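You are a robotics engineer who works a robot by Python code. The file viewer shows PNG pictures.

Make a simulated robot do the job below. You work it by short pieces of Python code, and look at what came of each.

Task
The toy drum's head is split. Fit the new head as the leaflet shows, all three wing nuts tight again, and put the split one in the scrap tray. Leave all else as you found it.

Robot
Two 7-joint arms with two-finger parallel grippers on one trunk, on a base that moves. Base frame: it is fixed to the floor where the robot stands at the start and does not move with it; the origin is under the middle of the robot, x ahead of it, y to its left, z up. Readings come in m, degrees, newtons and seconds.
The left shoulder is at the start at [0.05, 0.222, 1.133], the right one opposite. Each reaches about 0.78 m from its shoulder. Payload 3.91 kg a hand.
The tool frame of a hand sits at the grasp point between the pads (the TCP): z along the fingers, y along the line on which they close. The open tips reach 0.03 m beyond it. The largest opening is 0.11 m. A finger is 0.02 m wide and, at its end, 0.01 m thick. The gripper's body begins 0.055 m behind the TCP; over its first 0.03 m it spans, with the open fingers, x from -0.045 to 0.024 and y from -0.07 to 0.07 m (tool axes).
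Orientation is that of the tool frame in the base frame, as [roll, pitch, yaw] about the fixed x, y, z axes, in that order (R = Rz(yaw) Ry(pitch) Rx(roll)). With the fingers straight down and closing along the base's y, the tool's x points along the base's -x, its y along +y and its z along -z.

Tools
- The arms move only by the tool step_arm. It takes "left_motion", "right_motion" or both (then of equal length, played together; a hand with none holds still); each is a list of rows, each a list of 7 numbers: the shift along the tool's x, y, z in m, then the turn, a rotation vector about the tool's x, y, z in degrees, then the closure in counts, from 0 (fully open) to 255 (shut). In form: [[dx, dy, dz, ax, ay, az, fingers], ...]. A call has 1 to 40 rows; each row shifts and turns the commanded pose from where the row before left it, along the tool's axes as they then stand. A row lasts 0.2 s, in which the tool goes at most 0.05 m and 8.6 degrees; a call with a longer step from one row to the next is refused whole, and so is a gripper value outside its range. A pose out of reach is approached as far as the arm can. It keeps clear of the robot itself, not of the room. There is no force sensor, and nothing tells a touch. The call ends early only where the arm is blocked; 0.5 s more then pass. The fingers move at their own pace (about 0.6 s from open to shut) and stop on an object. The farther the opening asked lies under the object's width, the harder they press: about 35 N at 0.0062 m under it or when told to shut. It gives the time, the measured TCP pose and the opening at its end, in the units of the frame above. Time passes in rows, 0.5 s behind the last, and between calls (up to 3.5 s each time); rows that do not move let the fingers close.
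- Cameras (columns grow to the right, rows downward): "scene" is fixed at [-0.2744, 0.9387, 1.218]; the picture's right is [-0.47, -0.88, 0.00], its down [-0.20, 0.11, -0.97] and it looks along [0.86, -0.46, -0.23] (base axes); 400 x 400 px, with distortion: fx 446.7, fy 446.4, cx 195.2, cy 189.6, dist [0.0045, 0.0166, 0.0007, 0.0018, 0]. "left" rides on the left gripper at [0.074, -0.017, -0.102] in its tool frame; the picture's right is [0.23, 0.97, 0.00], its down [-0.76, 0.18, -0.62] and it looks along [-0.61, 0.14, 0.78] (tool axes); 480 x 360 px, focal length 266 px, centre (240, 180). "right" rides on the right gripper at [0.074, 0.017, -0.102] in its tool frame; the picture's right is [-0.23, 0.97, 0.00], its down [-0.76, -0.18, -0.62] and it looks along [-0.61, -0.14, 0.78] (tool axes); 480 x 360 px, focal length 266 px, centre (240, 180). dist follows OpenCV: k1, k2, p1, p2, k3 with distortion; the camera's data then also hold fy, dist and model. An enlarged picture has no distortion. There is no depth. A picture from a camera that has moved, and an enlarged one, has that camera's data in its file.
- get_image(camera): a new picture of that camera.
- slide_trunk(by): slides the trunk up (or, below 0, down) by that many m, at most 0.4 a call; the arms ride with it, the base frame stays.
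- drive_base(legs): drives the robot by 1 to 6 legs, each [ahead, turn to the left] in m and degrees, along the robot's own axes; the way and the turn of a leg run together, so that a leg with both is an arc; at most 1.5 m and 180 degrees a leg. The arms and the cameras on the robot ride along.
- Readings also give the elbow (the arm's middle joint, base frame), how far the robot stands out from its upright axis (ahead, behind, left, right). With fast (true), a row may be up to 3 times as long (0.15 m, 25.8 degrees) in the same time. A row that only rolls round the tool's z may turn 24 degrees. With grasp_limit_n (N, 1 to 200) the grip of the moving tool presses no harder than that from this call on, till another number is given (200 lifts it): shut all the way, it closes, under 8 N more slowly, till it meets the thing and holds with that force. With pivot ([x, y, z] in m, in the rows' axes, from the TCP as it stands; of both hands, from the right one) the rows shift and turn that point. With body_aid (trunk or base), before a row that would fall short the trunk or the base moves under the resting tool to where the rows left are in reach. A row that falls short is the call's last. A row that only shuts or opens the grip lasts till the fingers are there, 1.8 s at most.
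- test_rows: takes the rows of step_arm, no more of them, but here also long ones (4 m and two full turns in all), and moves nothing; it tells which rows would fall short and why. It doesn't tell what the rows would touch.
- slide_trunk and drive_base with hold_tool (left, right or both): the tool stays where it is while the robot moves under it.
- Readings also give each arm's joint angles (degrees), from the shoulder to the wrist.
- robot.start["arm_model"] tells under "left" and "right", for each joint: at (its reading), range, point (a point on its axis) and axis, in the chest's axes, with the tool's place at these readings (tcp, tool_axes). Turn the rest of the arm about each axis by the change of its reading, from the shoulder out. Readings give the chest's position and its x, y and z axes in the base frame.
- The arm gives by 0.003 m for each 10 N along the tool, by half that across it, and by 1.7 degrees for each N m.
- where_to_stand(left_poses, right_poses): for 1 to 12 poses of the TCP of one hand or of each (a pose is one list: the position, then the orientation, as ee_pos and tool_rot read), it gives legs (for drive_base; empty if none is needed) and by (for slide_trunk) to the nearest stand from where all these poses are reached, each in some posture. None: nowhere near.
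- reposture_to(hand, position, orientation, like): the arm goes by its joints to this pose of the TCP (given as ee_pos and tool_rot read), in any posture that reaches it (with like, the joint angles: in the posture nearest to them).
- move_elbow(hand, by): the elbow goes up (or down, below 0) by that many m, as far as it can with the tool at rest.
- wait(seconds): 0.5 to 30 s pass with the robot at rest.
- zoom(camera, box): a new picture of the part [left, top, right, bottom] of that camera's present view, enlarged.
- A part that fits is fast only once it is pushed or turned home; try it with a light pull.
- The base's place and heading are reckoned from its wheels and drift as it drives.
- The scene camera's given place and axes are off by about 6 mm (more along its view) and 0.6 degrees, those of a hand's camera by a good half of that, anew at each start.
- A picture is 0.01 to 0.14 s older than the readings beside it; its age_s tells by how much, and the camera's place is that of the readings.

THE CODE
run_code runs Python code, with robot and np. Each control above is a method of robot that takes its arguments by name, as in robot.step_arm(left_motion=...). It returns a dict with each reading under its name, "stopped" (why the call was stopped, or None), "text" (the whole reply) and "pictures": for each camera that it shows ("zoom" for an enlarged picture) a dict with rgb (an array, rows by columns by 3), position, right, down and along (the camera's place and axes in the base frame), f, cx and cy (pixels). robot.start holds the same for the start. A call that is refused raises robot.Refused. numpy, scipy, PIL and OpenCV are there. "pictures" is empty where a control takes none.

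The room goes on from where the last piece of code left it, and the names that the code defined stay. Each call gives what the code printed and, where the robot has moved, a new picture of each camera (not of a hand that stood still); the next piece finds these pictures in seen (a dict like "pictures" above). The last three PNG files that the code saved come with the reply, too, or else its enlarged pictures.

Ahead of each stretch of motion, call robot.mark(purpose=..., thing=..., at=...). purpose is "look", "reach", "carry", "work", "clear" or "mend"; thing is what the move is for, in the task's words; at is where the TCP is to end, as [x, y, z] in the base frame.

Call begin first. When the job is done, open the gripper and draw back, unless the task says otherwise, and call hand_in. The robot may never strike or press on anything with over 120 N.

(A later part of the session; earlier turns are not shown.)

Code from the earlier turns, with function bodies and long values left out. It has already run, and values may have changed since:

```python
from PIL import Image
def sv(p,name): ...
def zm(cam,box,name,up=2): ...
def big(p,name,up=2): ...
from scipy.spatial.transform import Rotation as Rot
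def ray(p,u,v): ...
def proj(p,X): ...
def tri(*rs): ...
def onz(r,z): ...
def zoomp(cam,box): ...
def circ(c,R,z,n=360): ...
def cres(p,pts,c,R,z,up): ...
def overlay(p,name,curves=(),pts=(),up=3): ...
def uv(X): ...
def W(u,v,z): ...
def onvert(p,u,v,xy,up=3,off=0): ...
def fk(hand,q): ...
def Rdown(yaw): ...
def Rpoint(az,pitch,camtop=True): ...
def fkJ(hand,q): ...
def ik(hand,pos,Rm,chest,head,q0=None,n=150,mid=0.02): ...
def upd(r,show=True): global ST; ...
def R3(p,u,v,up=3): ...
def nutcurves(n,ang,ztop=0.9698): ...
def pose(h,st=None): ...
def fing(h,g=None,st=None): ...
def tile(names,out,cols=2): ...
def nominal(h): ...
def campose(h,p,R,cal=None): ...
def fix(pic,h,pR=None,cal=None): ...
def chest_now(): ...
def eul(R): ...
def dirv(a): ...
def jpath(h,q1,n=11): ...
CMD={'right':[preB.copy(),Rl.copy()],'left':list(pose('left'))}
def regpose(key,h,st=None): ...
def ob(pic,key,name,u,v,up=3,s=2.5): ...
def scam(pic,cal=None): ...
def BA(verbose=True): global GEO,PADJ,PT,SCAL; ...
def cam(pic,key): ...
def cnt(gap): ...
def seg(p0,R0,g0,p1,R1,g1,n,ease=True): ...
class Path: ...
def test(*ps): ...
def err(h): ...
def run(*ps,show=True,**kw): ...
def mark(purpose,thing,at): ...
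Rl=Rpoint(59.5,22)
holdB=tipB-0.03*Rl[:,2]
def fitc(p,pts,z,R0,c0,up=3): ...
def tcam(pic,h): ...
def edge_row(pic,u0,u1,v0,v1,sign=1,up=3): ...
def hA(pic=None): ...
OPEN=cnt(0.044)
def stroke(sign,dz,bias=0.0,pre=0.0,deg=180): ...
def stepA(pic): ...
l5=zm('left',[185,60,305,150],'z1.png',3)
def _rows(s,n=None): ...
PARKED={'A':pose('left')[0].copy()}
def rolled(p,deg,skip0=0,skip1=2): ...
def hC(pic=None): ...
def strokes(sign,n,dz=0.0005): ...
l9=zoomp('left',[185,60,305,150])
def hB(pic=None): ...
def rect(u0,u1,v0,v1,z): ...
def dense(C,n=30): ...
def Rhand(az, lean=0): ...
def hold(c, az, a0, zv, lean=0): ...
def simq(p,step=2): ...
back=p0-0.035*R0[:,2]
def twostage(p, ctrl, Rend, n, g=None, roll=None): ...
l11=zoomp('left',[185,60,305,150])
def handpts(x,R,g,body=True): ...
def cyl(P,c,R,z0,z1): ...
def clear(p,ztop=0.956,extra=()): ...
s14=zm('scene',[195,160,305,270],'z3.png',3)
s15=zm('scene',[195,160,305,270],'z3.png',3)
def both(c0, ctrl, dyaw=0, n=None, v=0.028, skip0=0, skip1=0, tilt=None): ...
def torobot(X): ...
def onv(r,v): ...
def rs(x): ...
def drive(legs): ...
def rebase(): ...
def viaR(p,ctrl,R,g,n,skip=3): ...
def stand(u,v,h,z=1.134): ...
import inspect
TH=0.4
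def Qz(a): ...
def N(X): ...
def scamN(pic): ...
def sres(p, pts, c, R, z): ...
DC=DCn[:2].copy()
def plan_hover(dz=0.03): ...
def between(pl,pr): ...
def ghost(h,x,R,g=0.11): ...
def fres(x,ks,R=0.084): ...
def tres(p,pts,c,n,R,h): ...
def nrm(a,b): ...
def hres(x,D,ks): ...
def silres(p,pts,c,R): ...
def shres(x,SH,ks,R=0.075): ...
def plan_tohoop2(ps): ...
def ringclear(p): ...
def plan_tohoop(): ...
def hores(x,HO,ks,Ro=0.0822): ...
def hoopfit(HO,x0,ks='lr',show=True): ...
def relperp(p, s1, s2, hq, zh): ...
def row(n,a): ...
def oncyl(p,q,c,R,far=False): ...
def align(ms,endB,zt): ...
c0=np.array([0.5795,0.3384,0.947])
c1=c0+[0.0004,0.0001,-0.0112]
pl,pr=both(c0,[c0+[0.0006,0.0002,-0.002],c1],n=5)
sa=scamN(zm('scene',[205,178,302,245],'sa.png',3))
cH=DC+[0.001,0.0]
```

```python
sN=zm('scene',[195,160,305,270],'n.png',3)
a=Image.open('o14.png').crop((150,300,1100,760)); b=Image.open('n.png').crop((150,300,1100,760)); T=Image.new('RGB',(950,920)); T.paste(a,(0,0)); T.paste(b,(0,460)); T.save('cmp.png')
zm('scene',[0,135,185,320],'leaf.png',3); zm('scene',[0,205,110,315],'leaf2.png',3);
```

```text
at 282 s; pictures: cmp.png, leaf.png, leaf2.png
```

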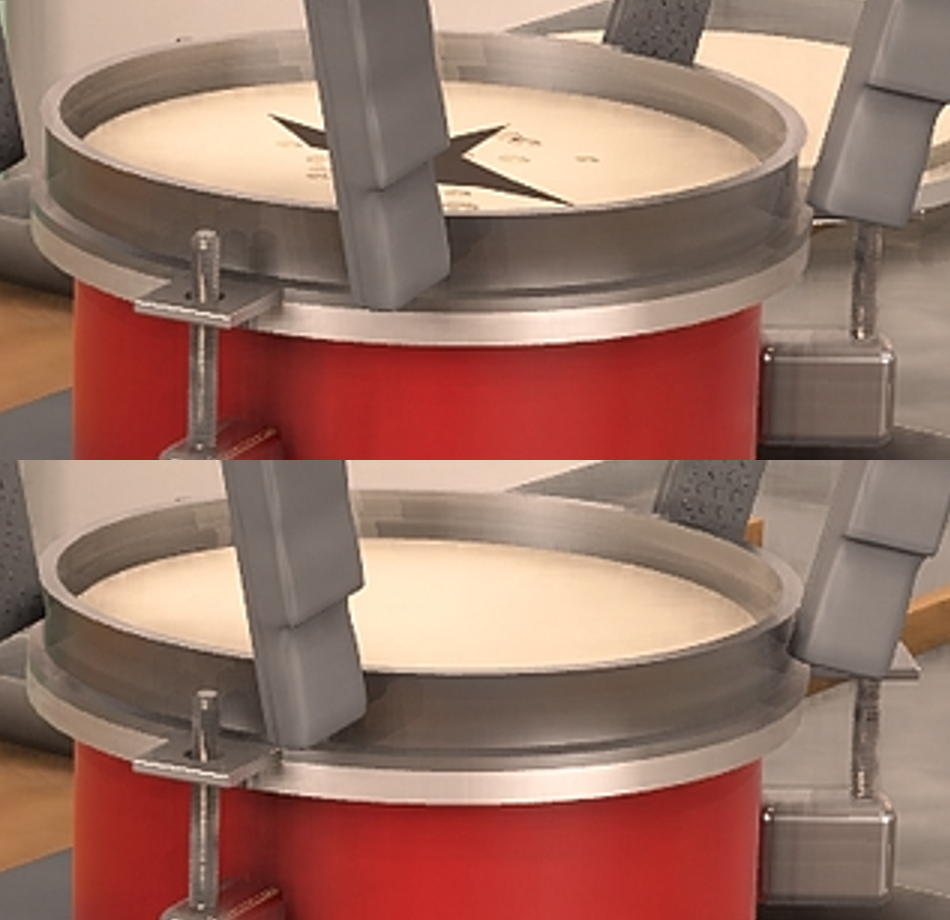

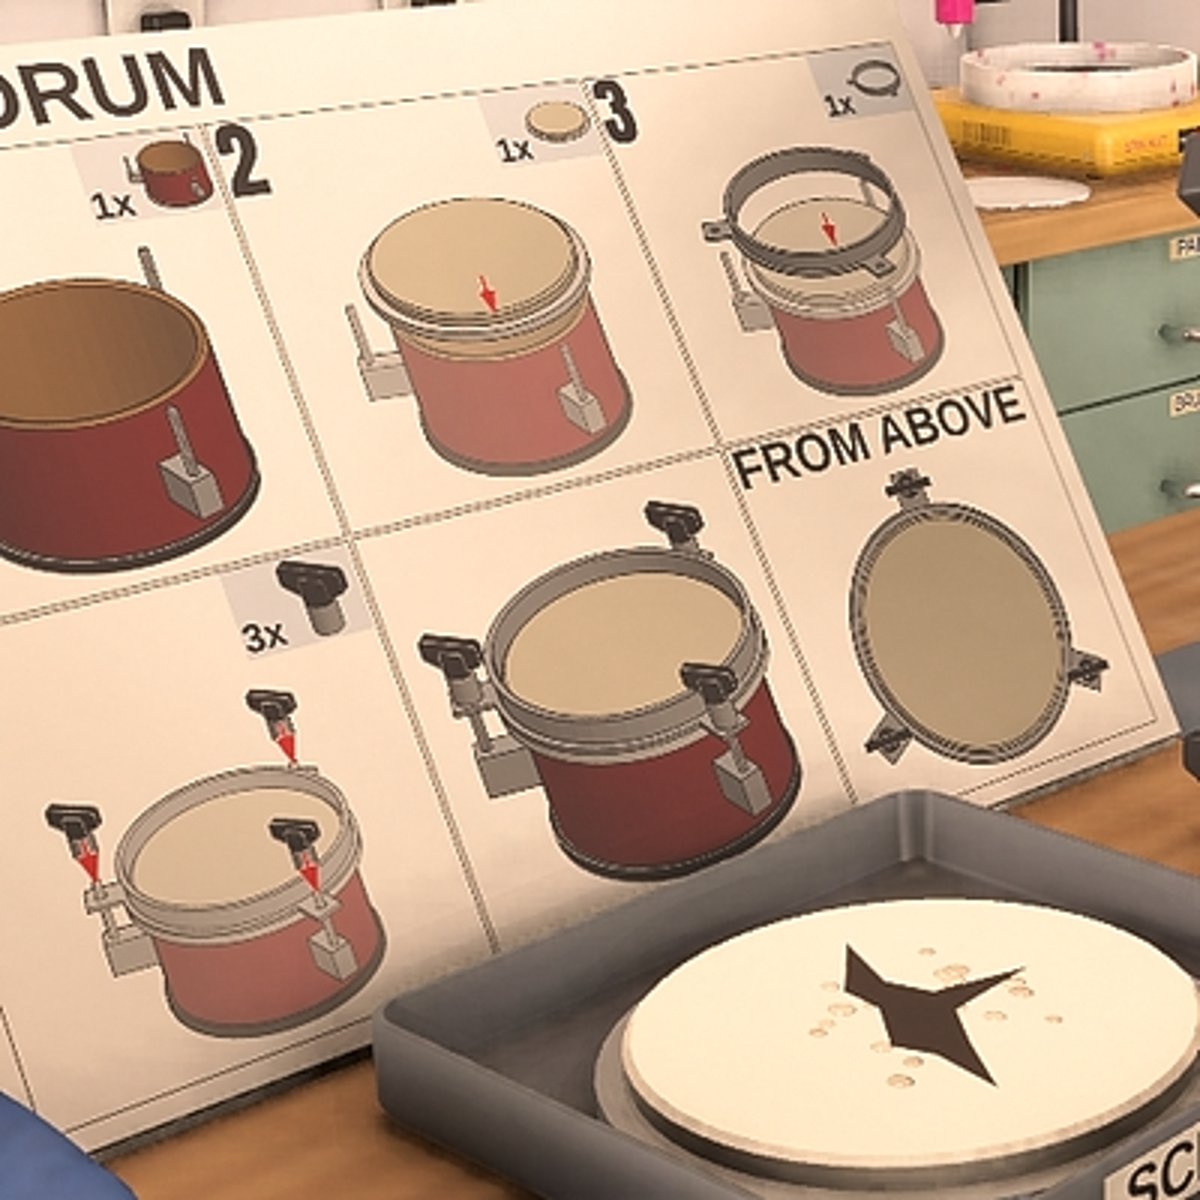

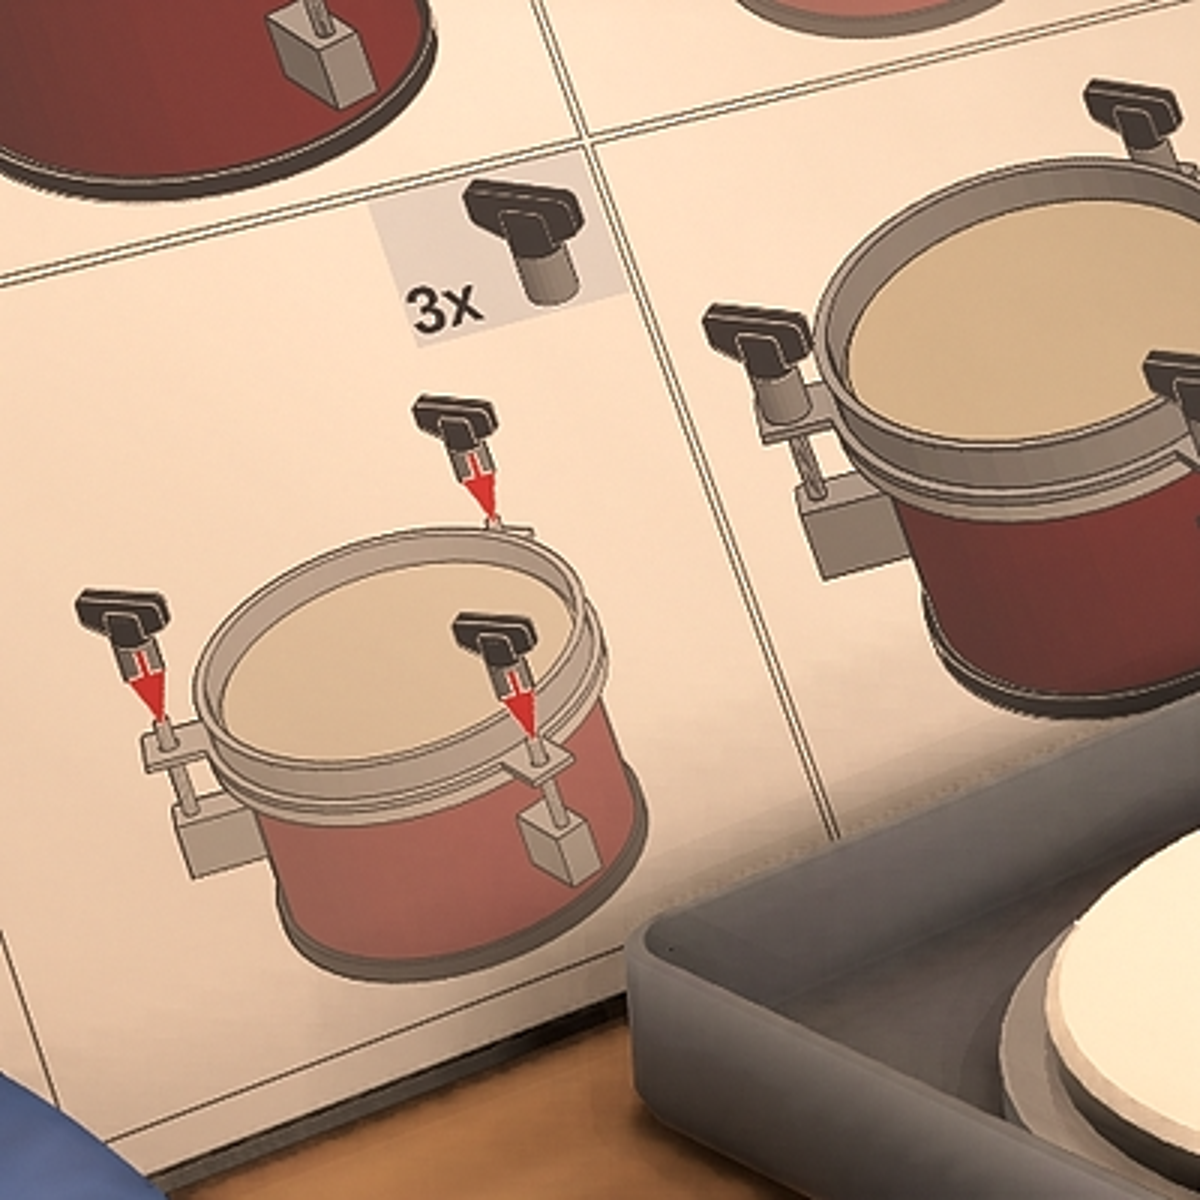

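```python
PK={k:N(PARKED[k]) for k in PARKED}; print(PK)
holdBn=N(holdB); Rln=Qz(TH)@Rl; backn=holdBn-0.035*Rln[:,2]
def plan_release():
    pl=Path('left'); pr=Path('right'); sh=np.array([-0.0009,-0.0002,0])
    for p,az in ((pl,101.4),(pr,251)):
        o=dirv(az); p.to(p.p+sh,n=1); p.to(p.p+0.002*o,g=cnt(0.102),n=1); p.to(p.p+0.004*o+[0,0,0.001],n=1); p.to(p.p+0.006*o+[0,0,0.006],n=1)
    # left: up, out and round to the first nut
    hov=PK['A']+[0,0,0.022]; x0=pl.p.copy(); n=21
    k=len(pl.pts); R0=pl.R; Rend=Rdown(210+TH)
    pl.via([x0+[0,0.012,0.05],np.r_[0.5*x0[:2]+0.5*hov[:2]+[0,0.02],1.03],hov+[0,0,0.07],hov],n=n)
    rv=Rot.from_matrix(R0.T@Rend).as_rotvec(); g0=pl.g
    for i in range(n):
        s=np.clip((i+1-2)/(n-5),0,1); pl.pts[k+i]=(pl.pts[k+i][0],R0@Rot.from_rotvec(rv*s).as_matrix(),g0+(OPEN-g0)*np.clip((i-3)/10,0,1))
    pl.R=Rend; pl.g=OPEN
    # right: up and out, rolling over, then in along the lug's axis
    x0=pr.p.copy(); pr.to(x0+0.012*dirv(251)+[0,0,0.012],n=1); x0=pr.p.copy()
    twostage(pr,[x0+0.03*dirv(245)+[0,0,0.025],backn-0.06*Rln[:,2]+[0,0,0.06],backn-0.035*Rln[:,2],backn],Rln,24,g=cnt(0.04),roll=-165)
    return pl,pr
pl,pr=plan_release()
def steps(p):
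    out=[]; x,R=CMD[p.h]
    for q,Q,g in p.pts: out.append((round(1000*np.linalg.norm(q-x)),round(np.degrees(np.linalg.norm(Rot.from_matrix(R.T@Q).as_rotvec())),1))); x,R=q,Q
    return out
print(steps(pl)); print(steps(pr))
print(clear(pl)); print(clear(pr)); print([round(handpts(*a)[:,2].min(),3) for a in pr.pts])
simq(pl,4); simq(pr,3)
```

```text
{'A': array([0.3988, 0.4897, 0.9102]), 'C': array([0.4509, 0.5091, 0.9112]), 'B': array([0.5039, 0.5276, 0.911 ])}
[(1, np.float64(0.0)), (2, np.float64(0.0)), (4, np.float64(0.0)), (8, np.float64(0.0)), (6, np.float64(0.0)), (8, np.float64(0.0)), (9, np.float64(6.9)), (10, np.float64(6.9)), (11, np.float64(6.9)), (12, np.float64(6.9)), (13, np.float64(6.9)), (13, np.float64(6.9)), (14, np.float64(6.9)), (14, np.float64(6.9)), (14, np.float64(6.9)), (14, np.float64(6.9)), (14, np.float64(6.9)), (13, np.float64(6.9)), (13, np.float64(6.9)), (12, np.float64(6.9)), (11, np.float64(6.9)), (10, np.float64(6.9)), (9, np.float64(0.0)), (8, np.float64(0.0)), (6, np.float64(0.0))]
[(1, np.float64(0.0)), (2, np.float64(0.0)), (4, np.float64(0.0)), (8, np.float64(0.0)), (17, np.float64(0.0)), (4, np.float64(7.4)), (4, np.float64(7.4)), (5, np.float64(7.4)), (6, np.float64(7.4)), (6, np.float64(7.4)), (7, np.float64(7.4)), (7, np.float64(7.4)), (7, np.float64(7.4)), (7, np.float64(7.4)), (8, np.float64(7.4)), (8, np.float64(7.4)), (8, np.float64(7.4)), (8, np.float64(7.4)), (8, np.float64(7.4)), (8, np.float64(7.4)), (7, np.float64(7.4)), (7, np.float64(7.4)), (7, np.float64(7.4)), (7, np.float64(7.4)), (6, np.float64(7.4)), (6, np.float64(7.4)), (5, np.float64(7.4)), (4, np.float64(7.4)), (4, np.float64(7.4))]
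[0, 0, 1, 6, 9, 16, 24, 30, 36, 41, 46, 52, 57, 62, 67, 71, 76, 81, 86, 90, 87, 79, 75, 71, 67]
[0, 0, 2, 7, 20, 20, 22, 26, 30, 34, 37, 40, 42, 43, 40, 38, 36, 34, 30, 28, 23, 20, 18, 17, 16, 16, 16, 18, 19]
[np.float64(0.942), np.float64(0.942), np.float64(0.943), np.float64(0.949), np.float64(0.961), np.float64(0.961), np.float64(0.96), np.float64(0.959), np.float64(0.958), np.float64(0.956), np.float64(0.954), np.float64(0.951), np.float64(0.948), np.float64(0.944), np.float64(0.939), np.float64(0.934), np.float64(0.927), np.float64(0.92), np.float64(0.913), np.float64(0.907), np.float64(0.901), np.float64(0.897), np.float64(0.893), np.float64(0.891), np.float64(0.89), np.float64(0.89), np.float64(0.89), np.float64(0.892), np.float64(0.895)]
0 [ 83.  56. -74.  87.  98. -93. -63.] 0.0 tip [0.564 0.412 0.946] r 0.075 cam [0.542 0.528 1.06 ] elb [0.273 0.521 1.114]
4 [ 83.  57. -73.  86.  99. -95. -65.] 0.0 tip [0.561 0.426 0.959] r 0.089 cam [0.539 0.541 1.073] elb [0.27  0.523 1.117]
8 [ 87.  62. -73.  91.  99. -97. -43.] 0.0 tip [0.54  0.443 0.984] r 0.111 cam [0.485 0.542 1.102] elb [0.246 0.532 1.128]
12 [ 87.  72. -73. 101.  98. -97. -16.] 0.0 tip [0.493 0.464 0.987] r 0.152 cam [0.408 0.525 1.113] elb [0.197 0.542 1.132]
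16 [ 83.  81. -72. 110.  95. -97.  11.] 0.0 tip [0.442 0.48  0.969] r 0.197 cam [0.348 0.494 1.102] elb [0.148 0.544 1.131]
20 [ 75.  86. -70. 116.  92. -94.  38.] 0.0 tip [0.407 0.488 0.934] r 0.228 cam [0.327 0.456 1.073] elb [0.12  0.541 1.129]
24 [ 67.  87. -68. 117.  89. -89.  44.] 0.0 tip [0.399 0.49  0.902] r 0.235 cam [0.326 0.447 1.042] elb [0.115 0.54  1.126]
0 [ 83.  -4. -77.  80.  73. -89.  26.] 0.0 tip [0.553 0.268 0.945] r 0.075 cam [0.514 0.156 1.057] elb [ 0.55  -0.069  1.098]
3 [ 87.  -1. -80.  84.  78. -86.  28.] 0.0 tip [0.549 0.257 0.952] r 0.087 cam [0.51  0.144 1.064] elb [ 0.557 -0.082  1.118]
6 [ 91.   4. -83.  93.  80. -82.  19.] 0.0 tip [0.543 0.242 0.969] r 0.104 cam [0.519 0.118 1.073] elb [ 0.565 -0.109  1.138]
9 [ 93.   9. -85. 103.  75. -76.   5.] 0.0 tip [0.536 0.231 0.975] r 0.116 cam [0.536 0.1   1.073] elb [ 0.57  -0.134  1.147]
12 [ 93.  14. -88. 113.  68. -72.  -8.] 0.0 tip [0.525 0.218 0.975] r 0.132 cam [0.544 0.088 1.072] elb [ 0.573 -0.157  1.15 ]
15 [ 92.  17. -92. 122.  56. -69. -20.] 0.0 tip [0.513 0.208 0.964] r 0.147 cam [0.543 0.086 1.069] elb [ 0.574 -0.173  1.143]
18 [ 89.  18. -97. 127.  41. -68. -34.] 0.0 tip [0.506 0.205 0.945] r 0.152 cam [0.537 0.094 1.061] elb [ 0.574 -0.181  1.124]
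21 [  84.   19. -101.  128.   25.  -67.  -50.] 0.0 tip [0.507 0.211 0.925] r 0.146 cam [0.525 0.112 1.054] elb [ 0.572 -0.183  1.096]
24 [  78.   19. -104.  126.   11.  -65.  -68.] 0.0 tip [0.512 0.222 0.912] r 0.134 cam [0.507 0.131 1.048] elb [ 0.568 -0.185  1.068]
27 [  74.   19. -106.  123.   -2.  -63.  -86.] 0.0 tip [0.519 0.233 0.906] r 0.121 cam [0.481 0.148 1.04 ] elb [ 0.562 -0.186  1.045]
28 [  73.   19. -107.  123.   -6.  -62.  -91.] 0.0 tip [0.521 0.237 0.905] r 0.118 cam [0.472 0.152 1.036] elb [ 0.56  -0.186  1.04 ]
at 282 s; pictures: none, as the robot has not moved
```

```python
r=test(pl,pr); assert 'every row is in reach' in r['text']
mark('reach','wing nut',PK['A'])
run(pl,pr,grasp_limit_n=200)
l50=fix(robot.get_image(camera='left')['pictures']['left'],'left'); r50=fix(robot.get_image(camera='right')['pictures']['right'],'right')
zl=fix(zm('left',[155,30,335,165],'zl.png',3),'left'); zr=fix(zm('right',[140,40,340,190],'zr.png',3),'right')
sN=scamN(zm('scene',[195,160,305,270],'n.png',3))
```

```text
29 rows: every row is in reach
t 288.0 trunk 1.1367
  left [0.3993, 0.4889, 0.9307] [-179.6, -0.1, -149.9] gap 0.0438 err [ 0.5 -0.8 -1.5] [-0.4 -0.1 -0.3] q [74.8, 87.8, -77.5, 117.0, 88.5, -87.6, 44.3]
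  right [0.509, 0.2124, 0.916] [179.1, -68.3, 61.0] gap 0.0403 err [ 2.3 -0.1 -0.3] [ 0.1 -0.4  0.3] q [89.9, 10.6, -123.0, 122.0, -6.8, -64.2, -69.4]
at 288 s; pictures: scene, right, left, zl.png, zr.png, n.png
```

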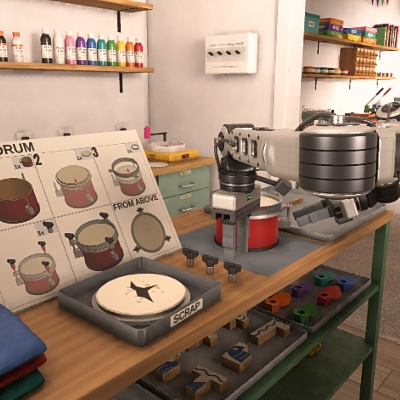

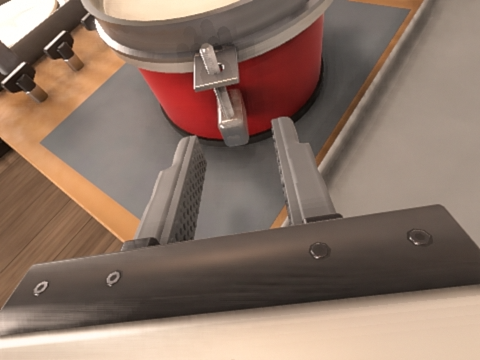

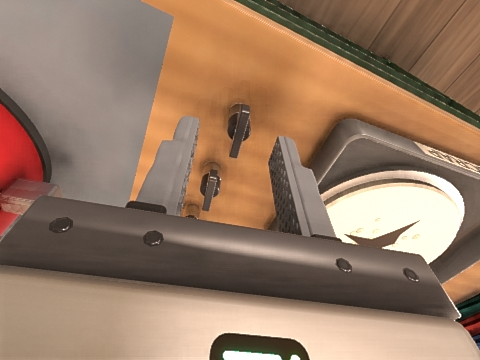

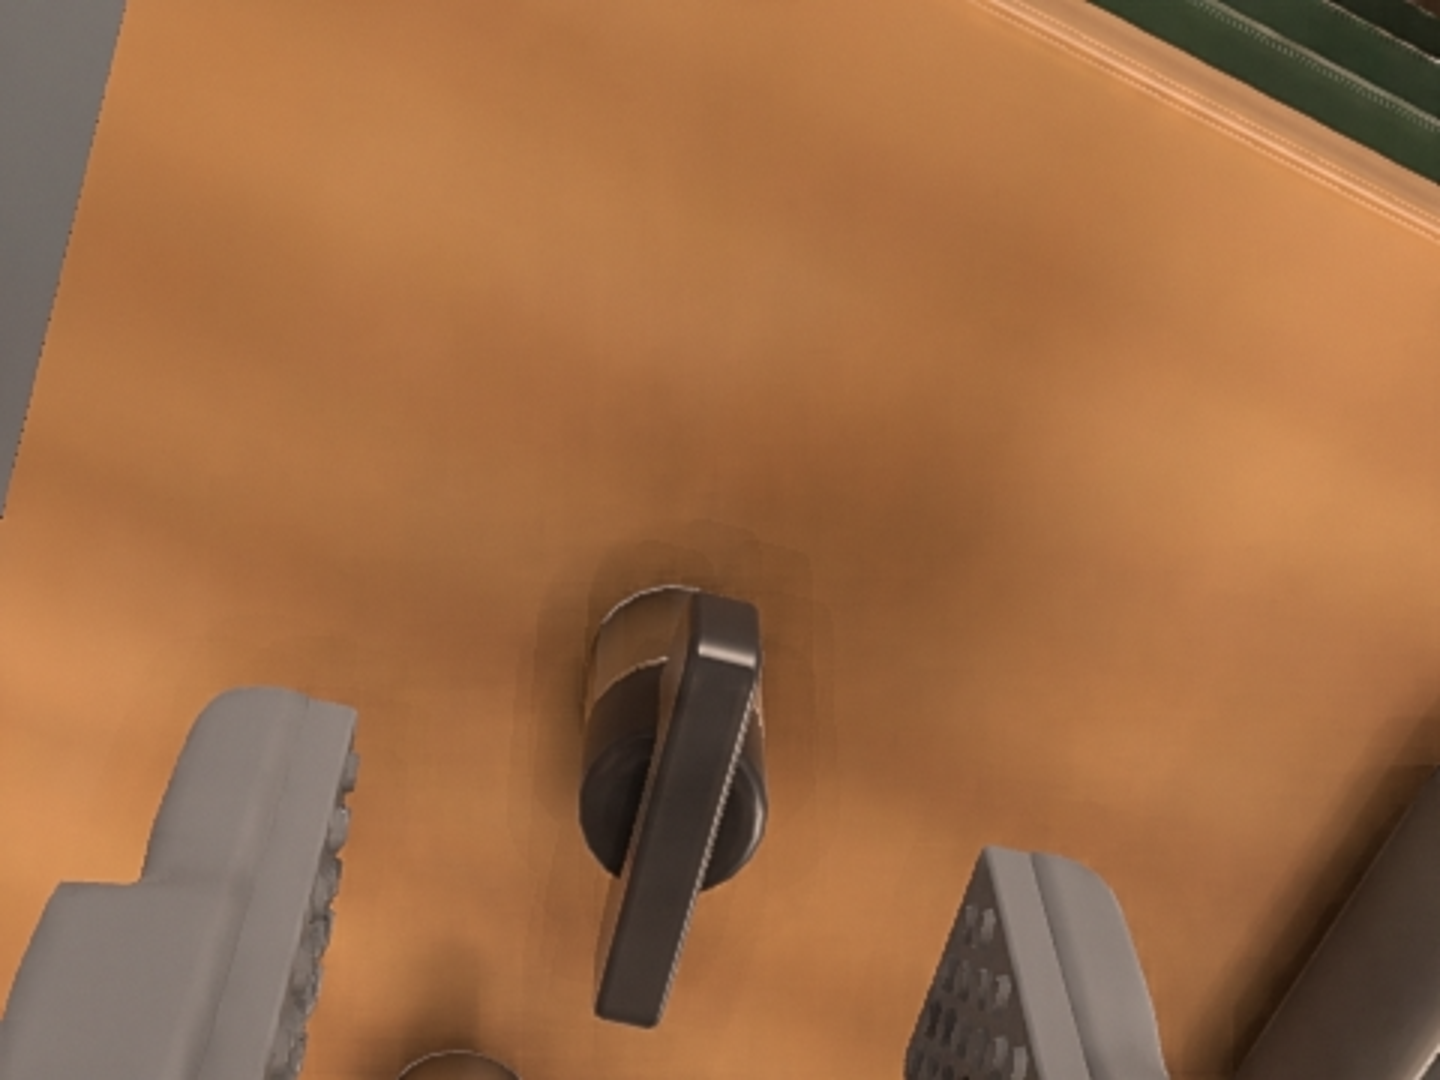

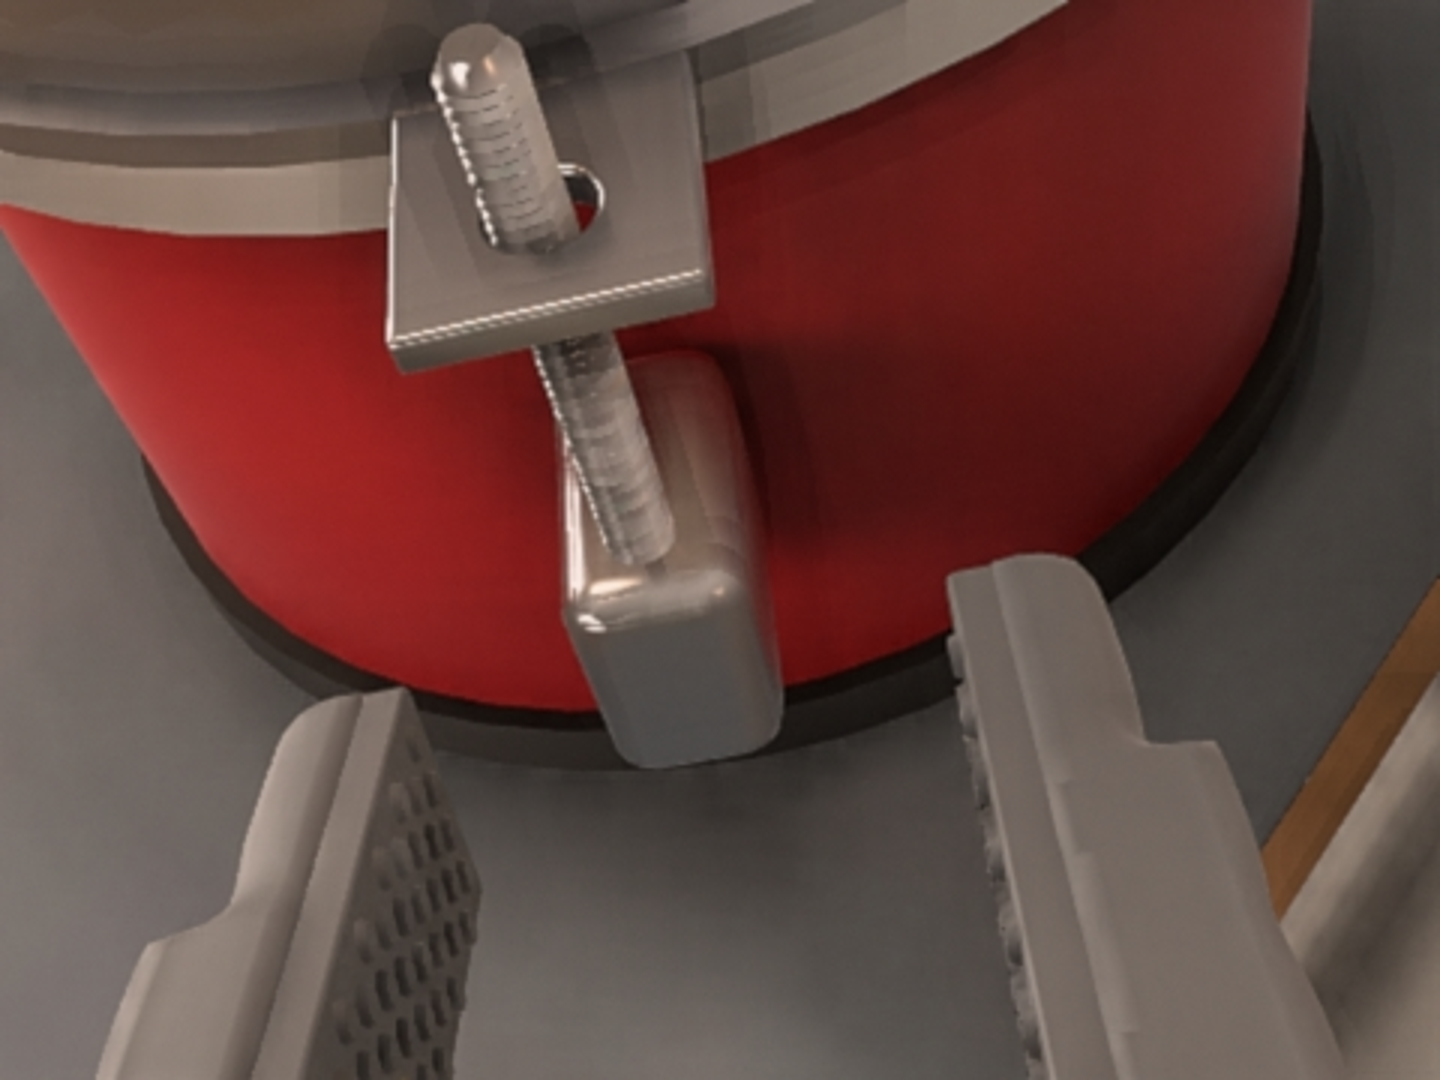

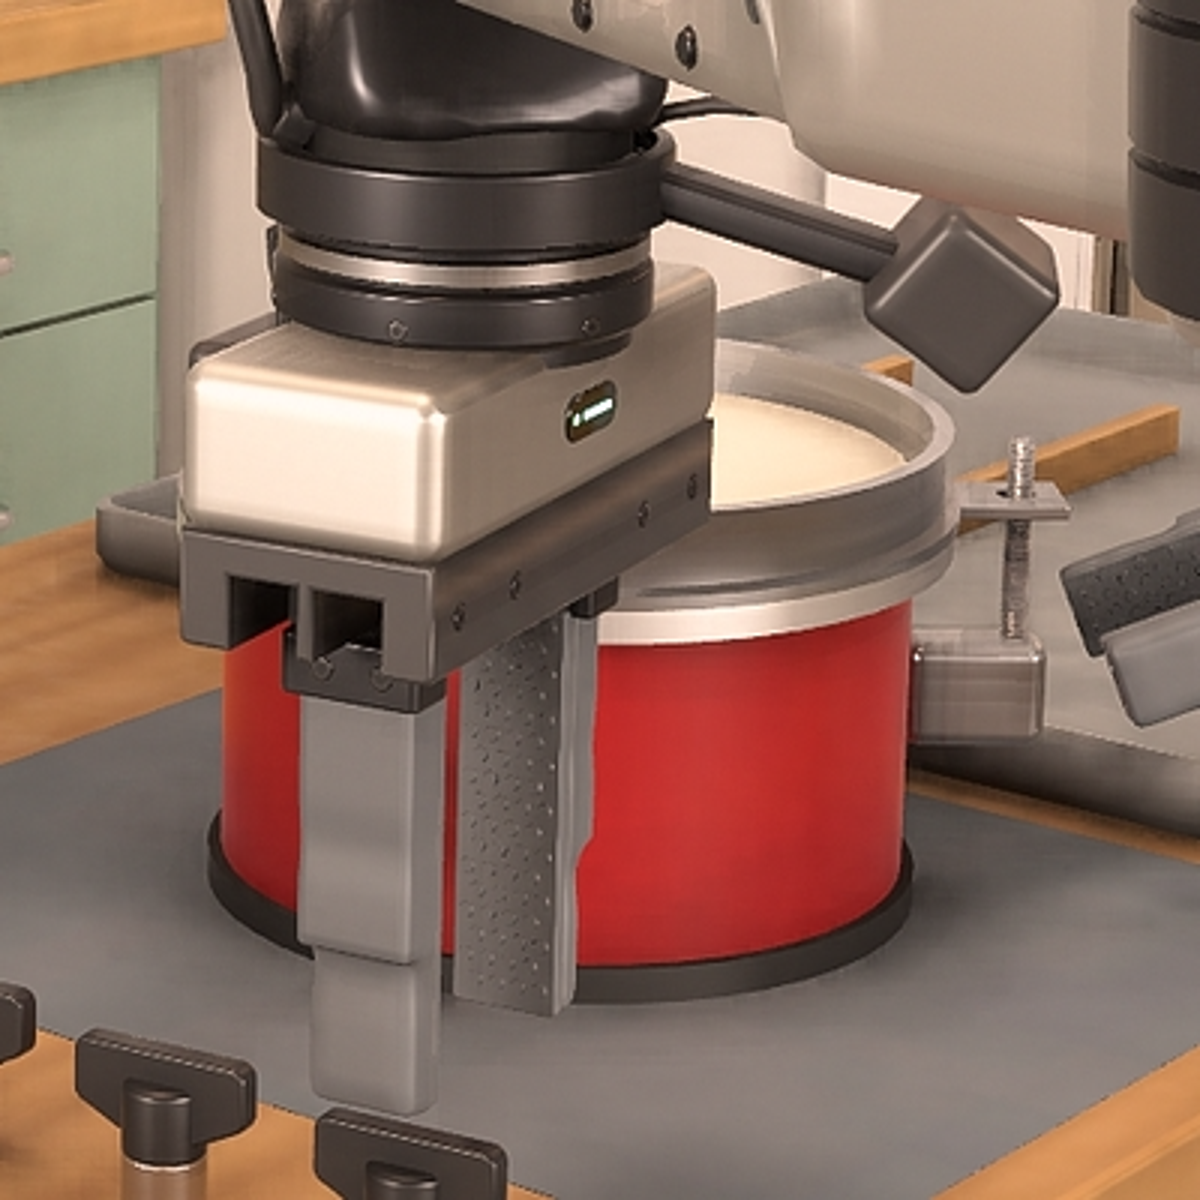

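```python
def nutfit(p,e1,e2,hub,hubw,zs=(0.8835,0.8845,0.8855,0.8865)):
    for z in zs:
        a=onz(R3(p,*e1),z); b=onz(R3(p,*e2),z); h=onz(R3(p,*hub),z-0.0068); w=np.linalg.norm(onz(R3(p,*hubw[0]),z-0.0075)-onz(R3(p,*hubw[1]),z-0.0075))
        print(z,'mid',((a+b)/2).round(4),'len',np.linalg.norm(a-b).round(4),'dir',np.degrees(np.arctan2(*(a-b)[1::-1])).round(1),'hub',h.round(4),'w',w.round(4))
nutfit(zl,(727,655),(627,1022),(674,812),[(580,800),(768,815)])
sp=scamN(zm('scene',[178,235,248,305],'sp.png',3))
print('stud B base',onz(R3(zr,638,537),0.907).round(4),'top',onz(R3(zr,473,44),0.9524).round(4),'lug front',onz(R3(zr,660,615),0.9055).round(4),onz(R3(zr,705,757),0.885).round(4))
for q in [onz(R3(zr,638,537),0.907),onz(R3(zr,660,615),0.9055),onz(R3(zr,705,757),0.885)]:
    x,R=pose('right'); print((R.T@(q-x)).round(4),(Rln.T@(q-holdBn)).round(4))
for k,p in (('A',l5),('C',l9),('B',l11)): big(p,'h'+k+'.png',2)
tile(['hA.png','hC.png','hB.png'],'held.png',2)
```

```text
0.8835 mid [0.4021 0.4938 0.8835] len 0.0341 dir -150.1 hub [0.4023 0.4939 0.8767] w 0.0157
0.8845 mid [0.4017 0.4934 0.8845] len 0.0339 dir -150.1 hub [0.4019 0.4936 0.8777] w 0.0156
0.8855 mid [0.4013 0.4931 0.8855] len 0.0337 dir -150.1 hub [0.4015 0.4932 0.8787] w 0.0155
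0.8865 mid [0.4009 0.4927 0.8865] len 0.0334 dir -150.1 hub [0.4011 0.4929 0.8797] w 0.0154
stud B base [0.5301 0.2558 0.907 ] top [0.5301 0.2544 0.9524] lug front [0.5273 0.2488 0.9055] [0.5272 0.2499 0.885 ]
[ 0.0095 -0.0033  0.0481] [ 0.0098 -0.0014  0.0141]
[ 0.0053 -0.0023  0.0417] [ 0.0056 -0.0004  0.0078]
[-0.0134 -0.0031  0.0501] [-0.0131 -0.001   0.0163]
at 288 s; pictures: hC.png, hB.png, held.png
```

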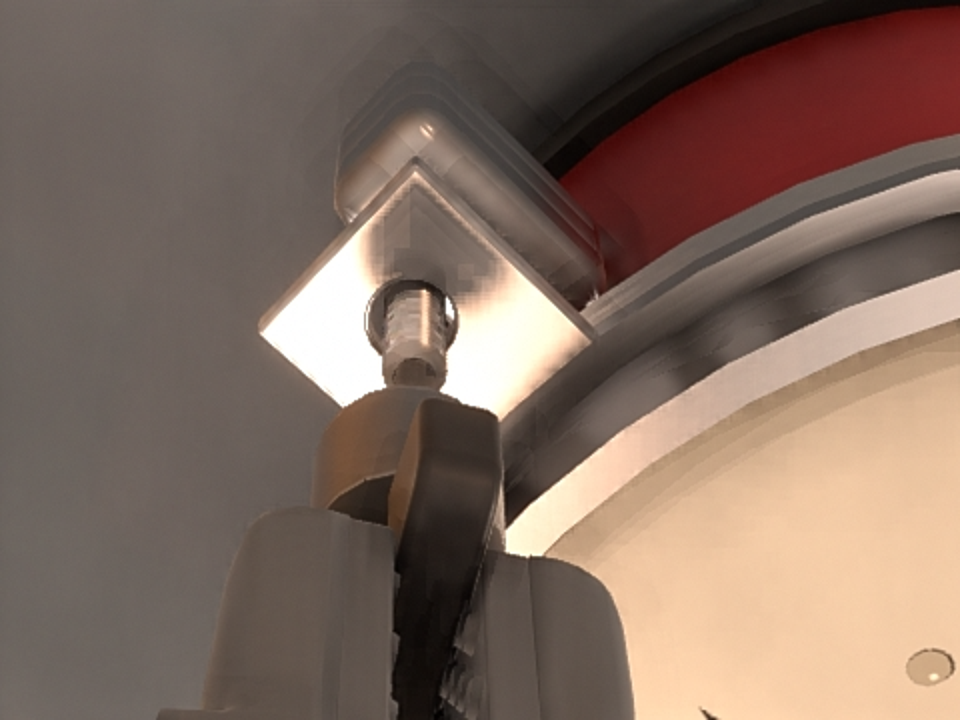

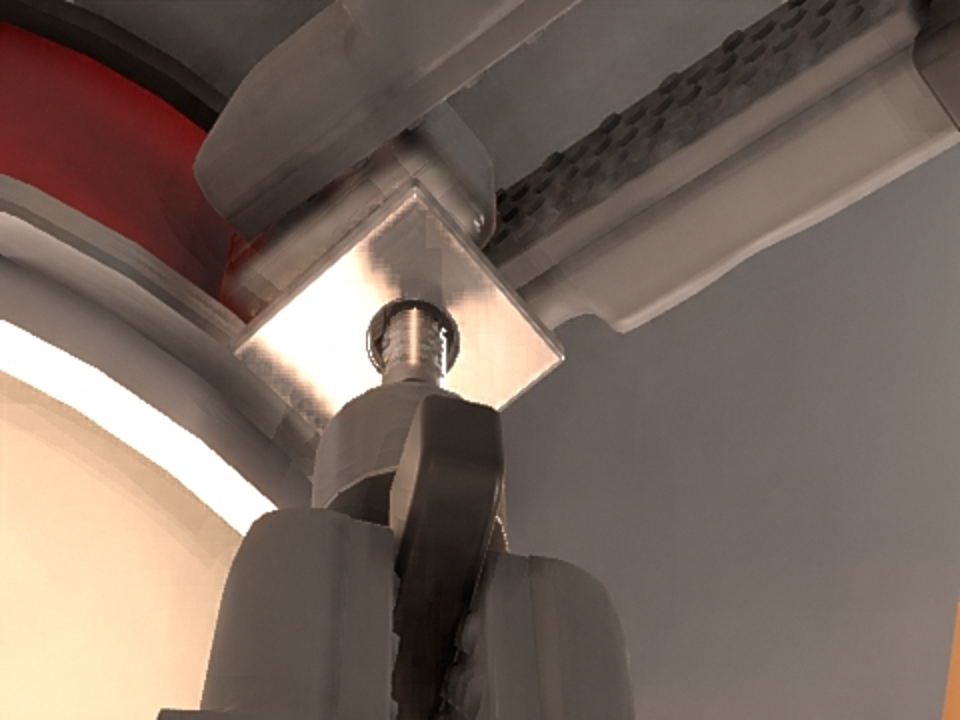

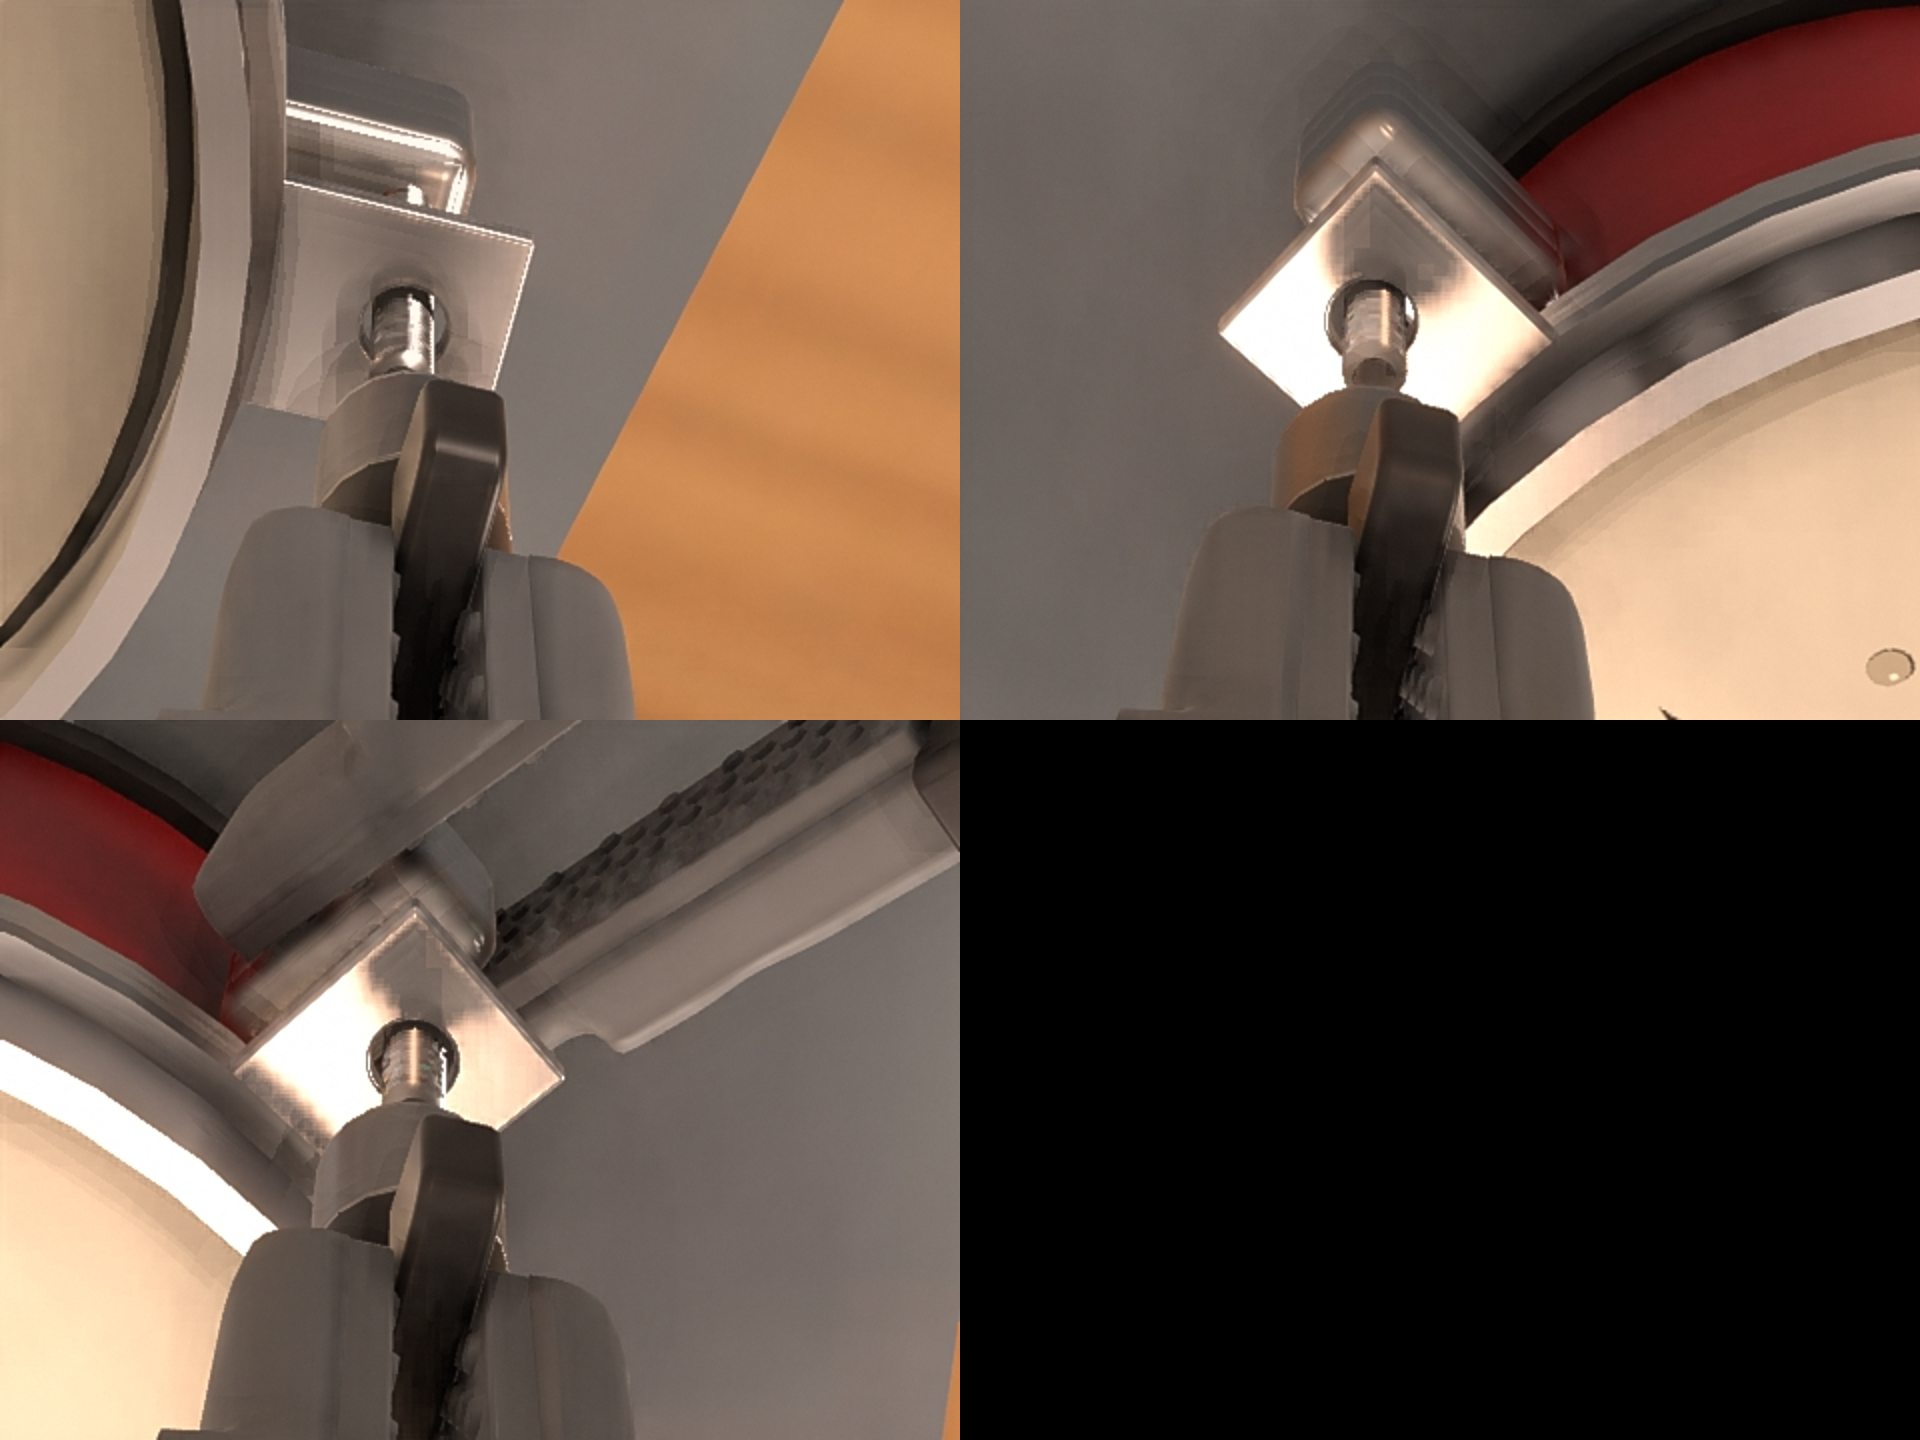

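```python
gA=np.array([0.4016,0.4939,0.9103]); hb=holdBn-0.0022*Rln[:,1]
pl=Path('left').via([np.r_[gA[:2],0.925],gA],R=Rdown(210),n=4); pr=Path('right').via([hb-0.02*Rln[:,2],hb],n=4)
run(pl,pr)
zl=fix(zm('left',[185,90,305,180],'zl.png',3),'left'); zr=fix(zm('right',[160,60,320,180],'zr.png',3),'right')
sp=scamN(zm('scene',[195,225,265,295],'sp.png',3))
```

```text
t 289.1 trunk 1.1367
  left [0.4024, 0.4924, 0.9094] [-179.6, -0.1, -149.9] gap 0.0438 err [ 0.8 -1.5 -0.9] [-0.4 -0.1  0.1] q [72.3, 86.9, -79.1, 115.4, 86.5, -84.0, 43.5]
  right [0.5217, 0.2418, 0.9022] [179.2, -68.2, 60.9] gap 0.0403 err [ 0.6  0.1 -1. ] [ 0.  -0.4  0.3] q [87.9, 6.7, -122.1, 113.6, -6.2, -60.1, -69.2]
at 289 s; pictures: scene, right, left, zl.png, zr.png, sp.png
```

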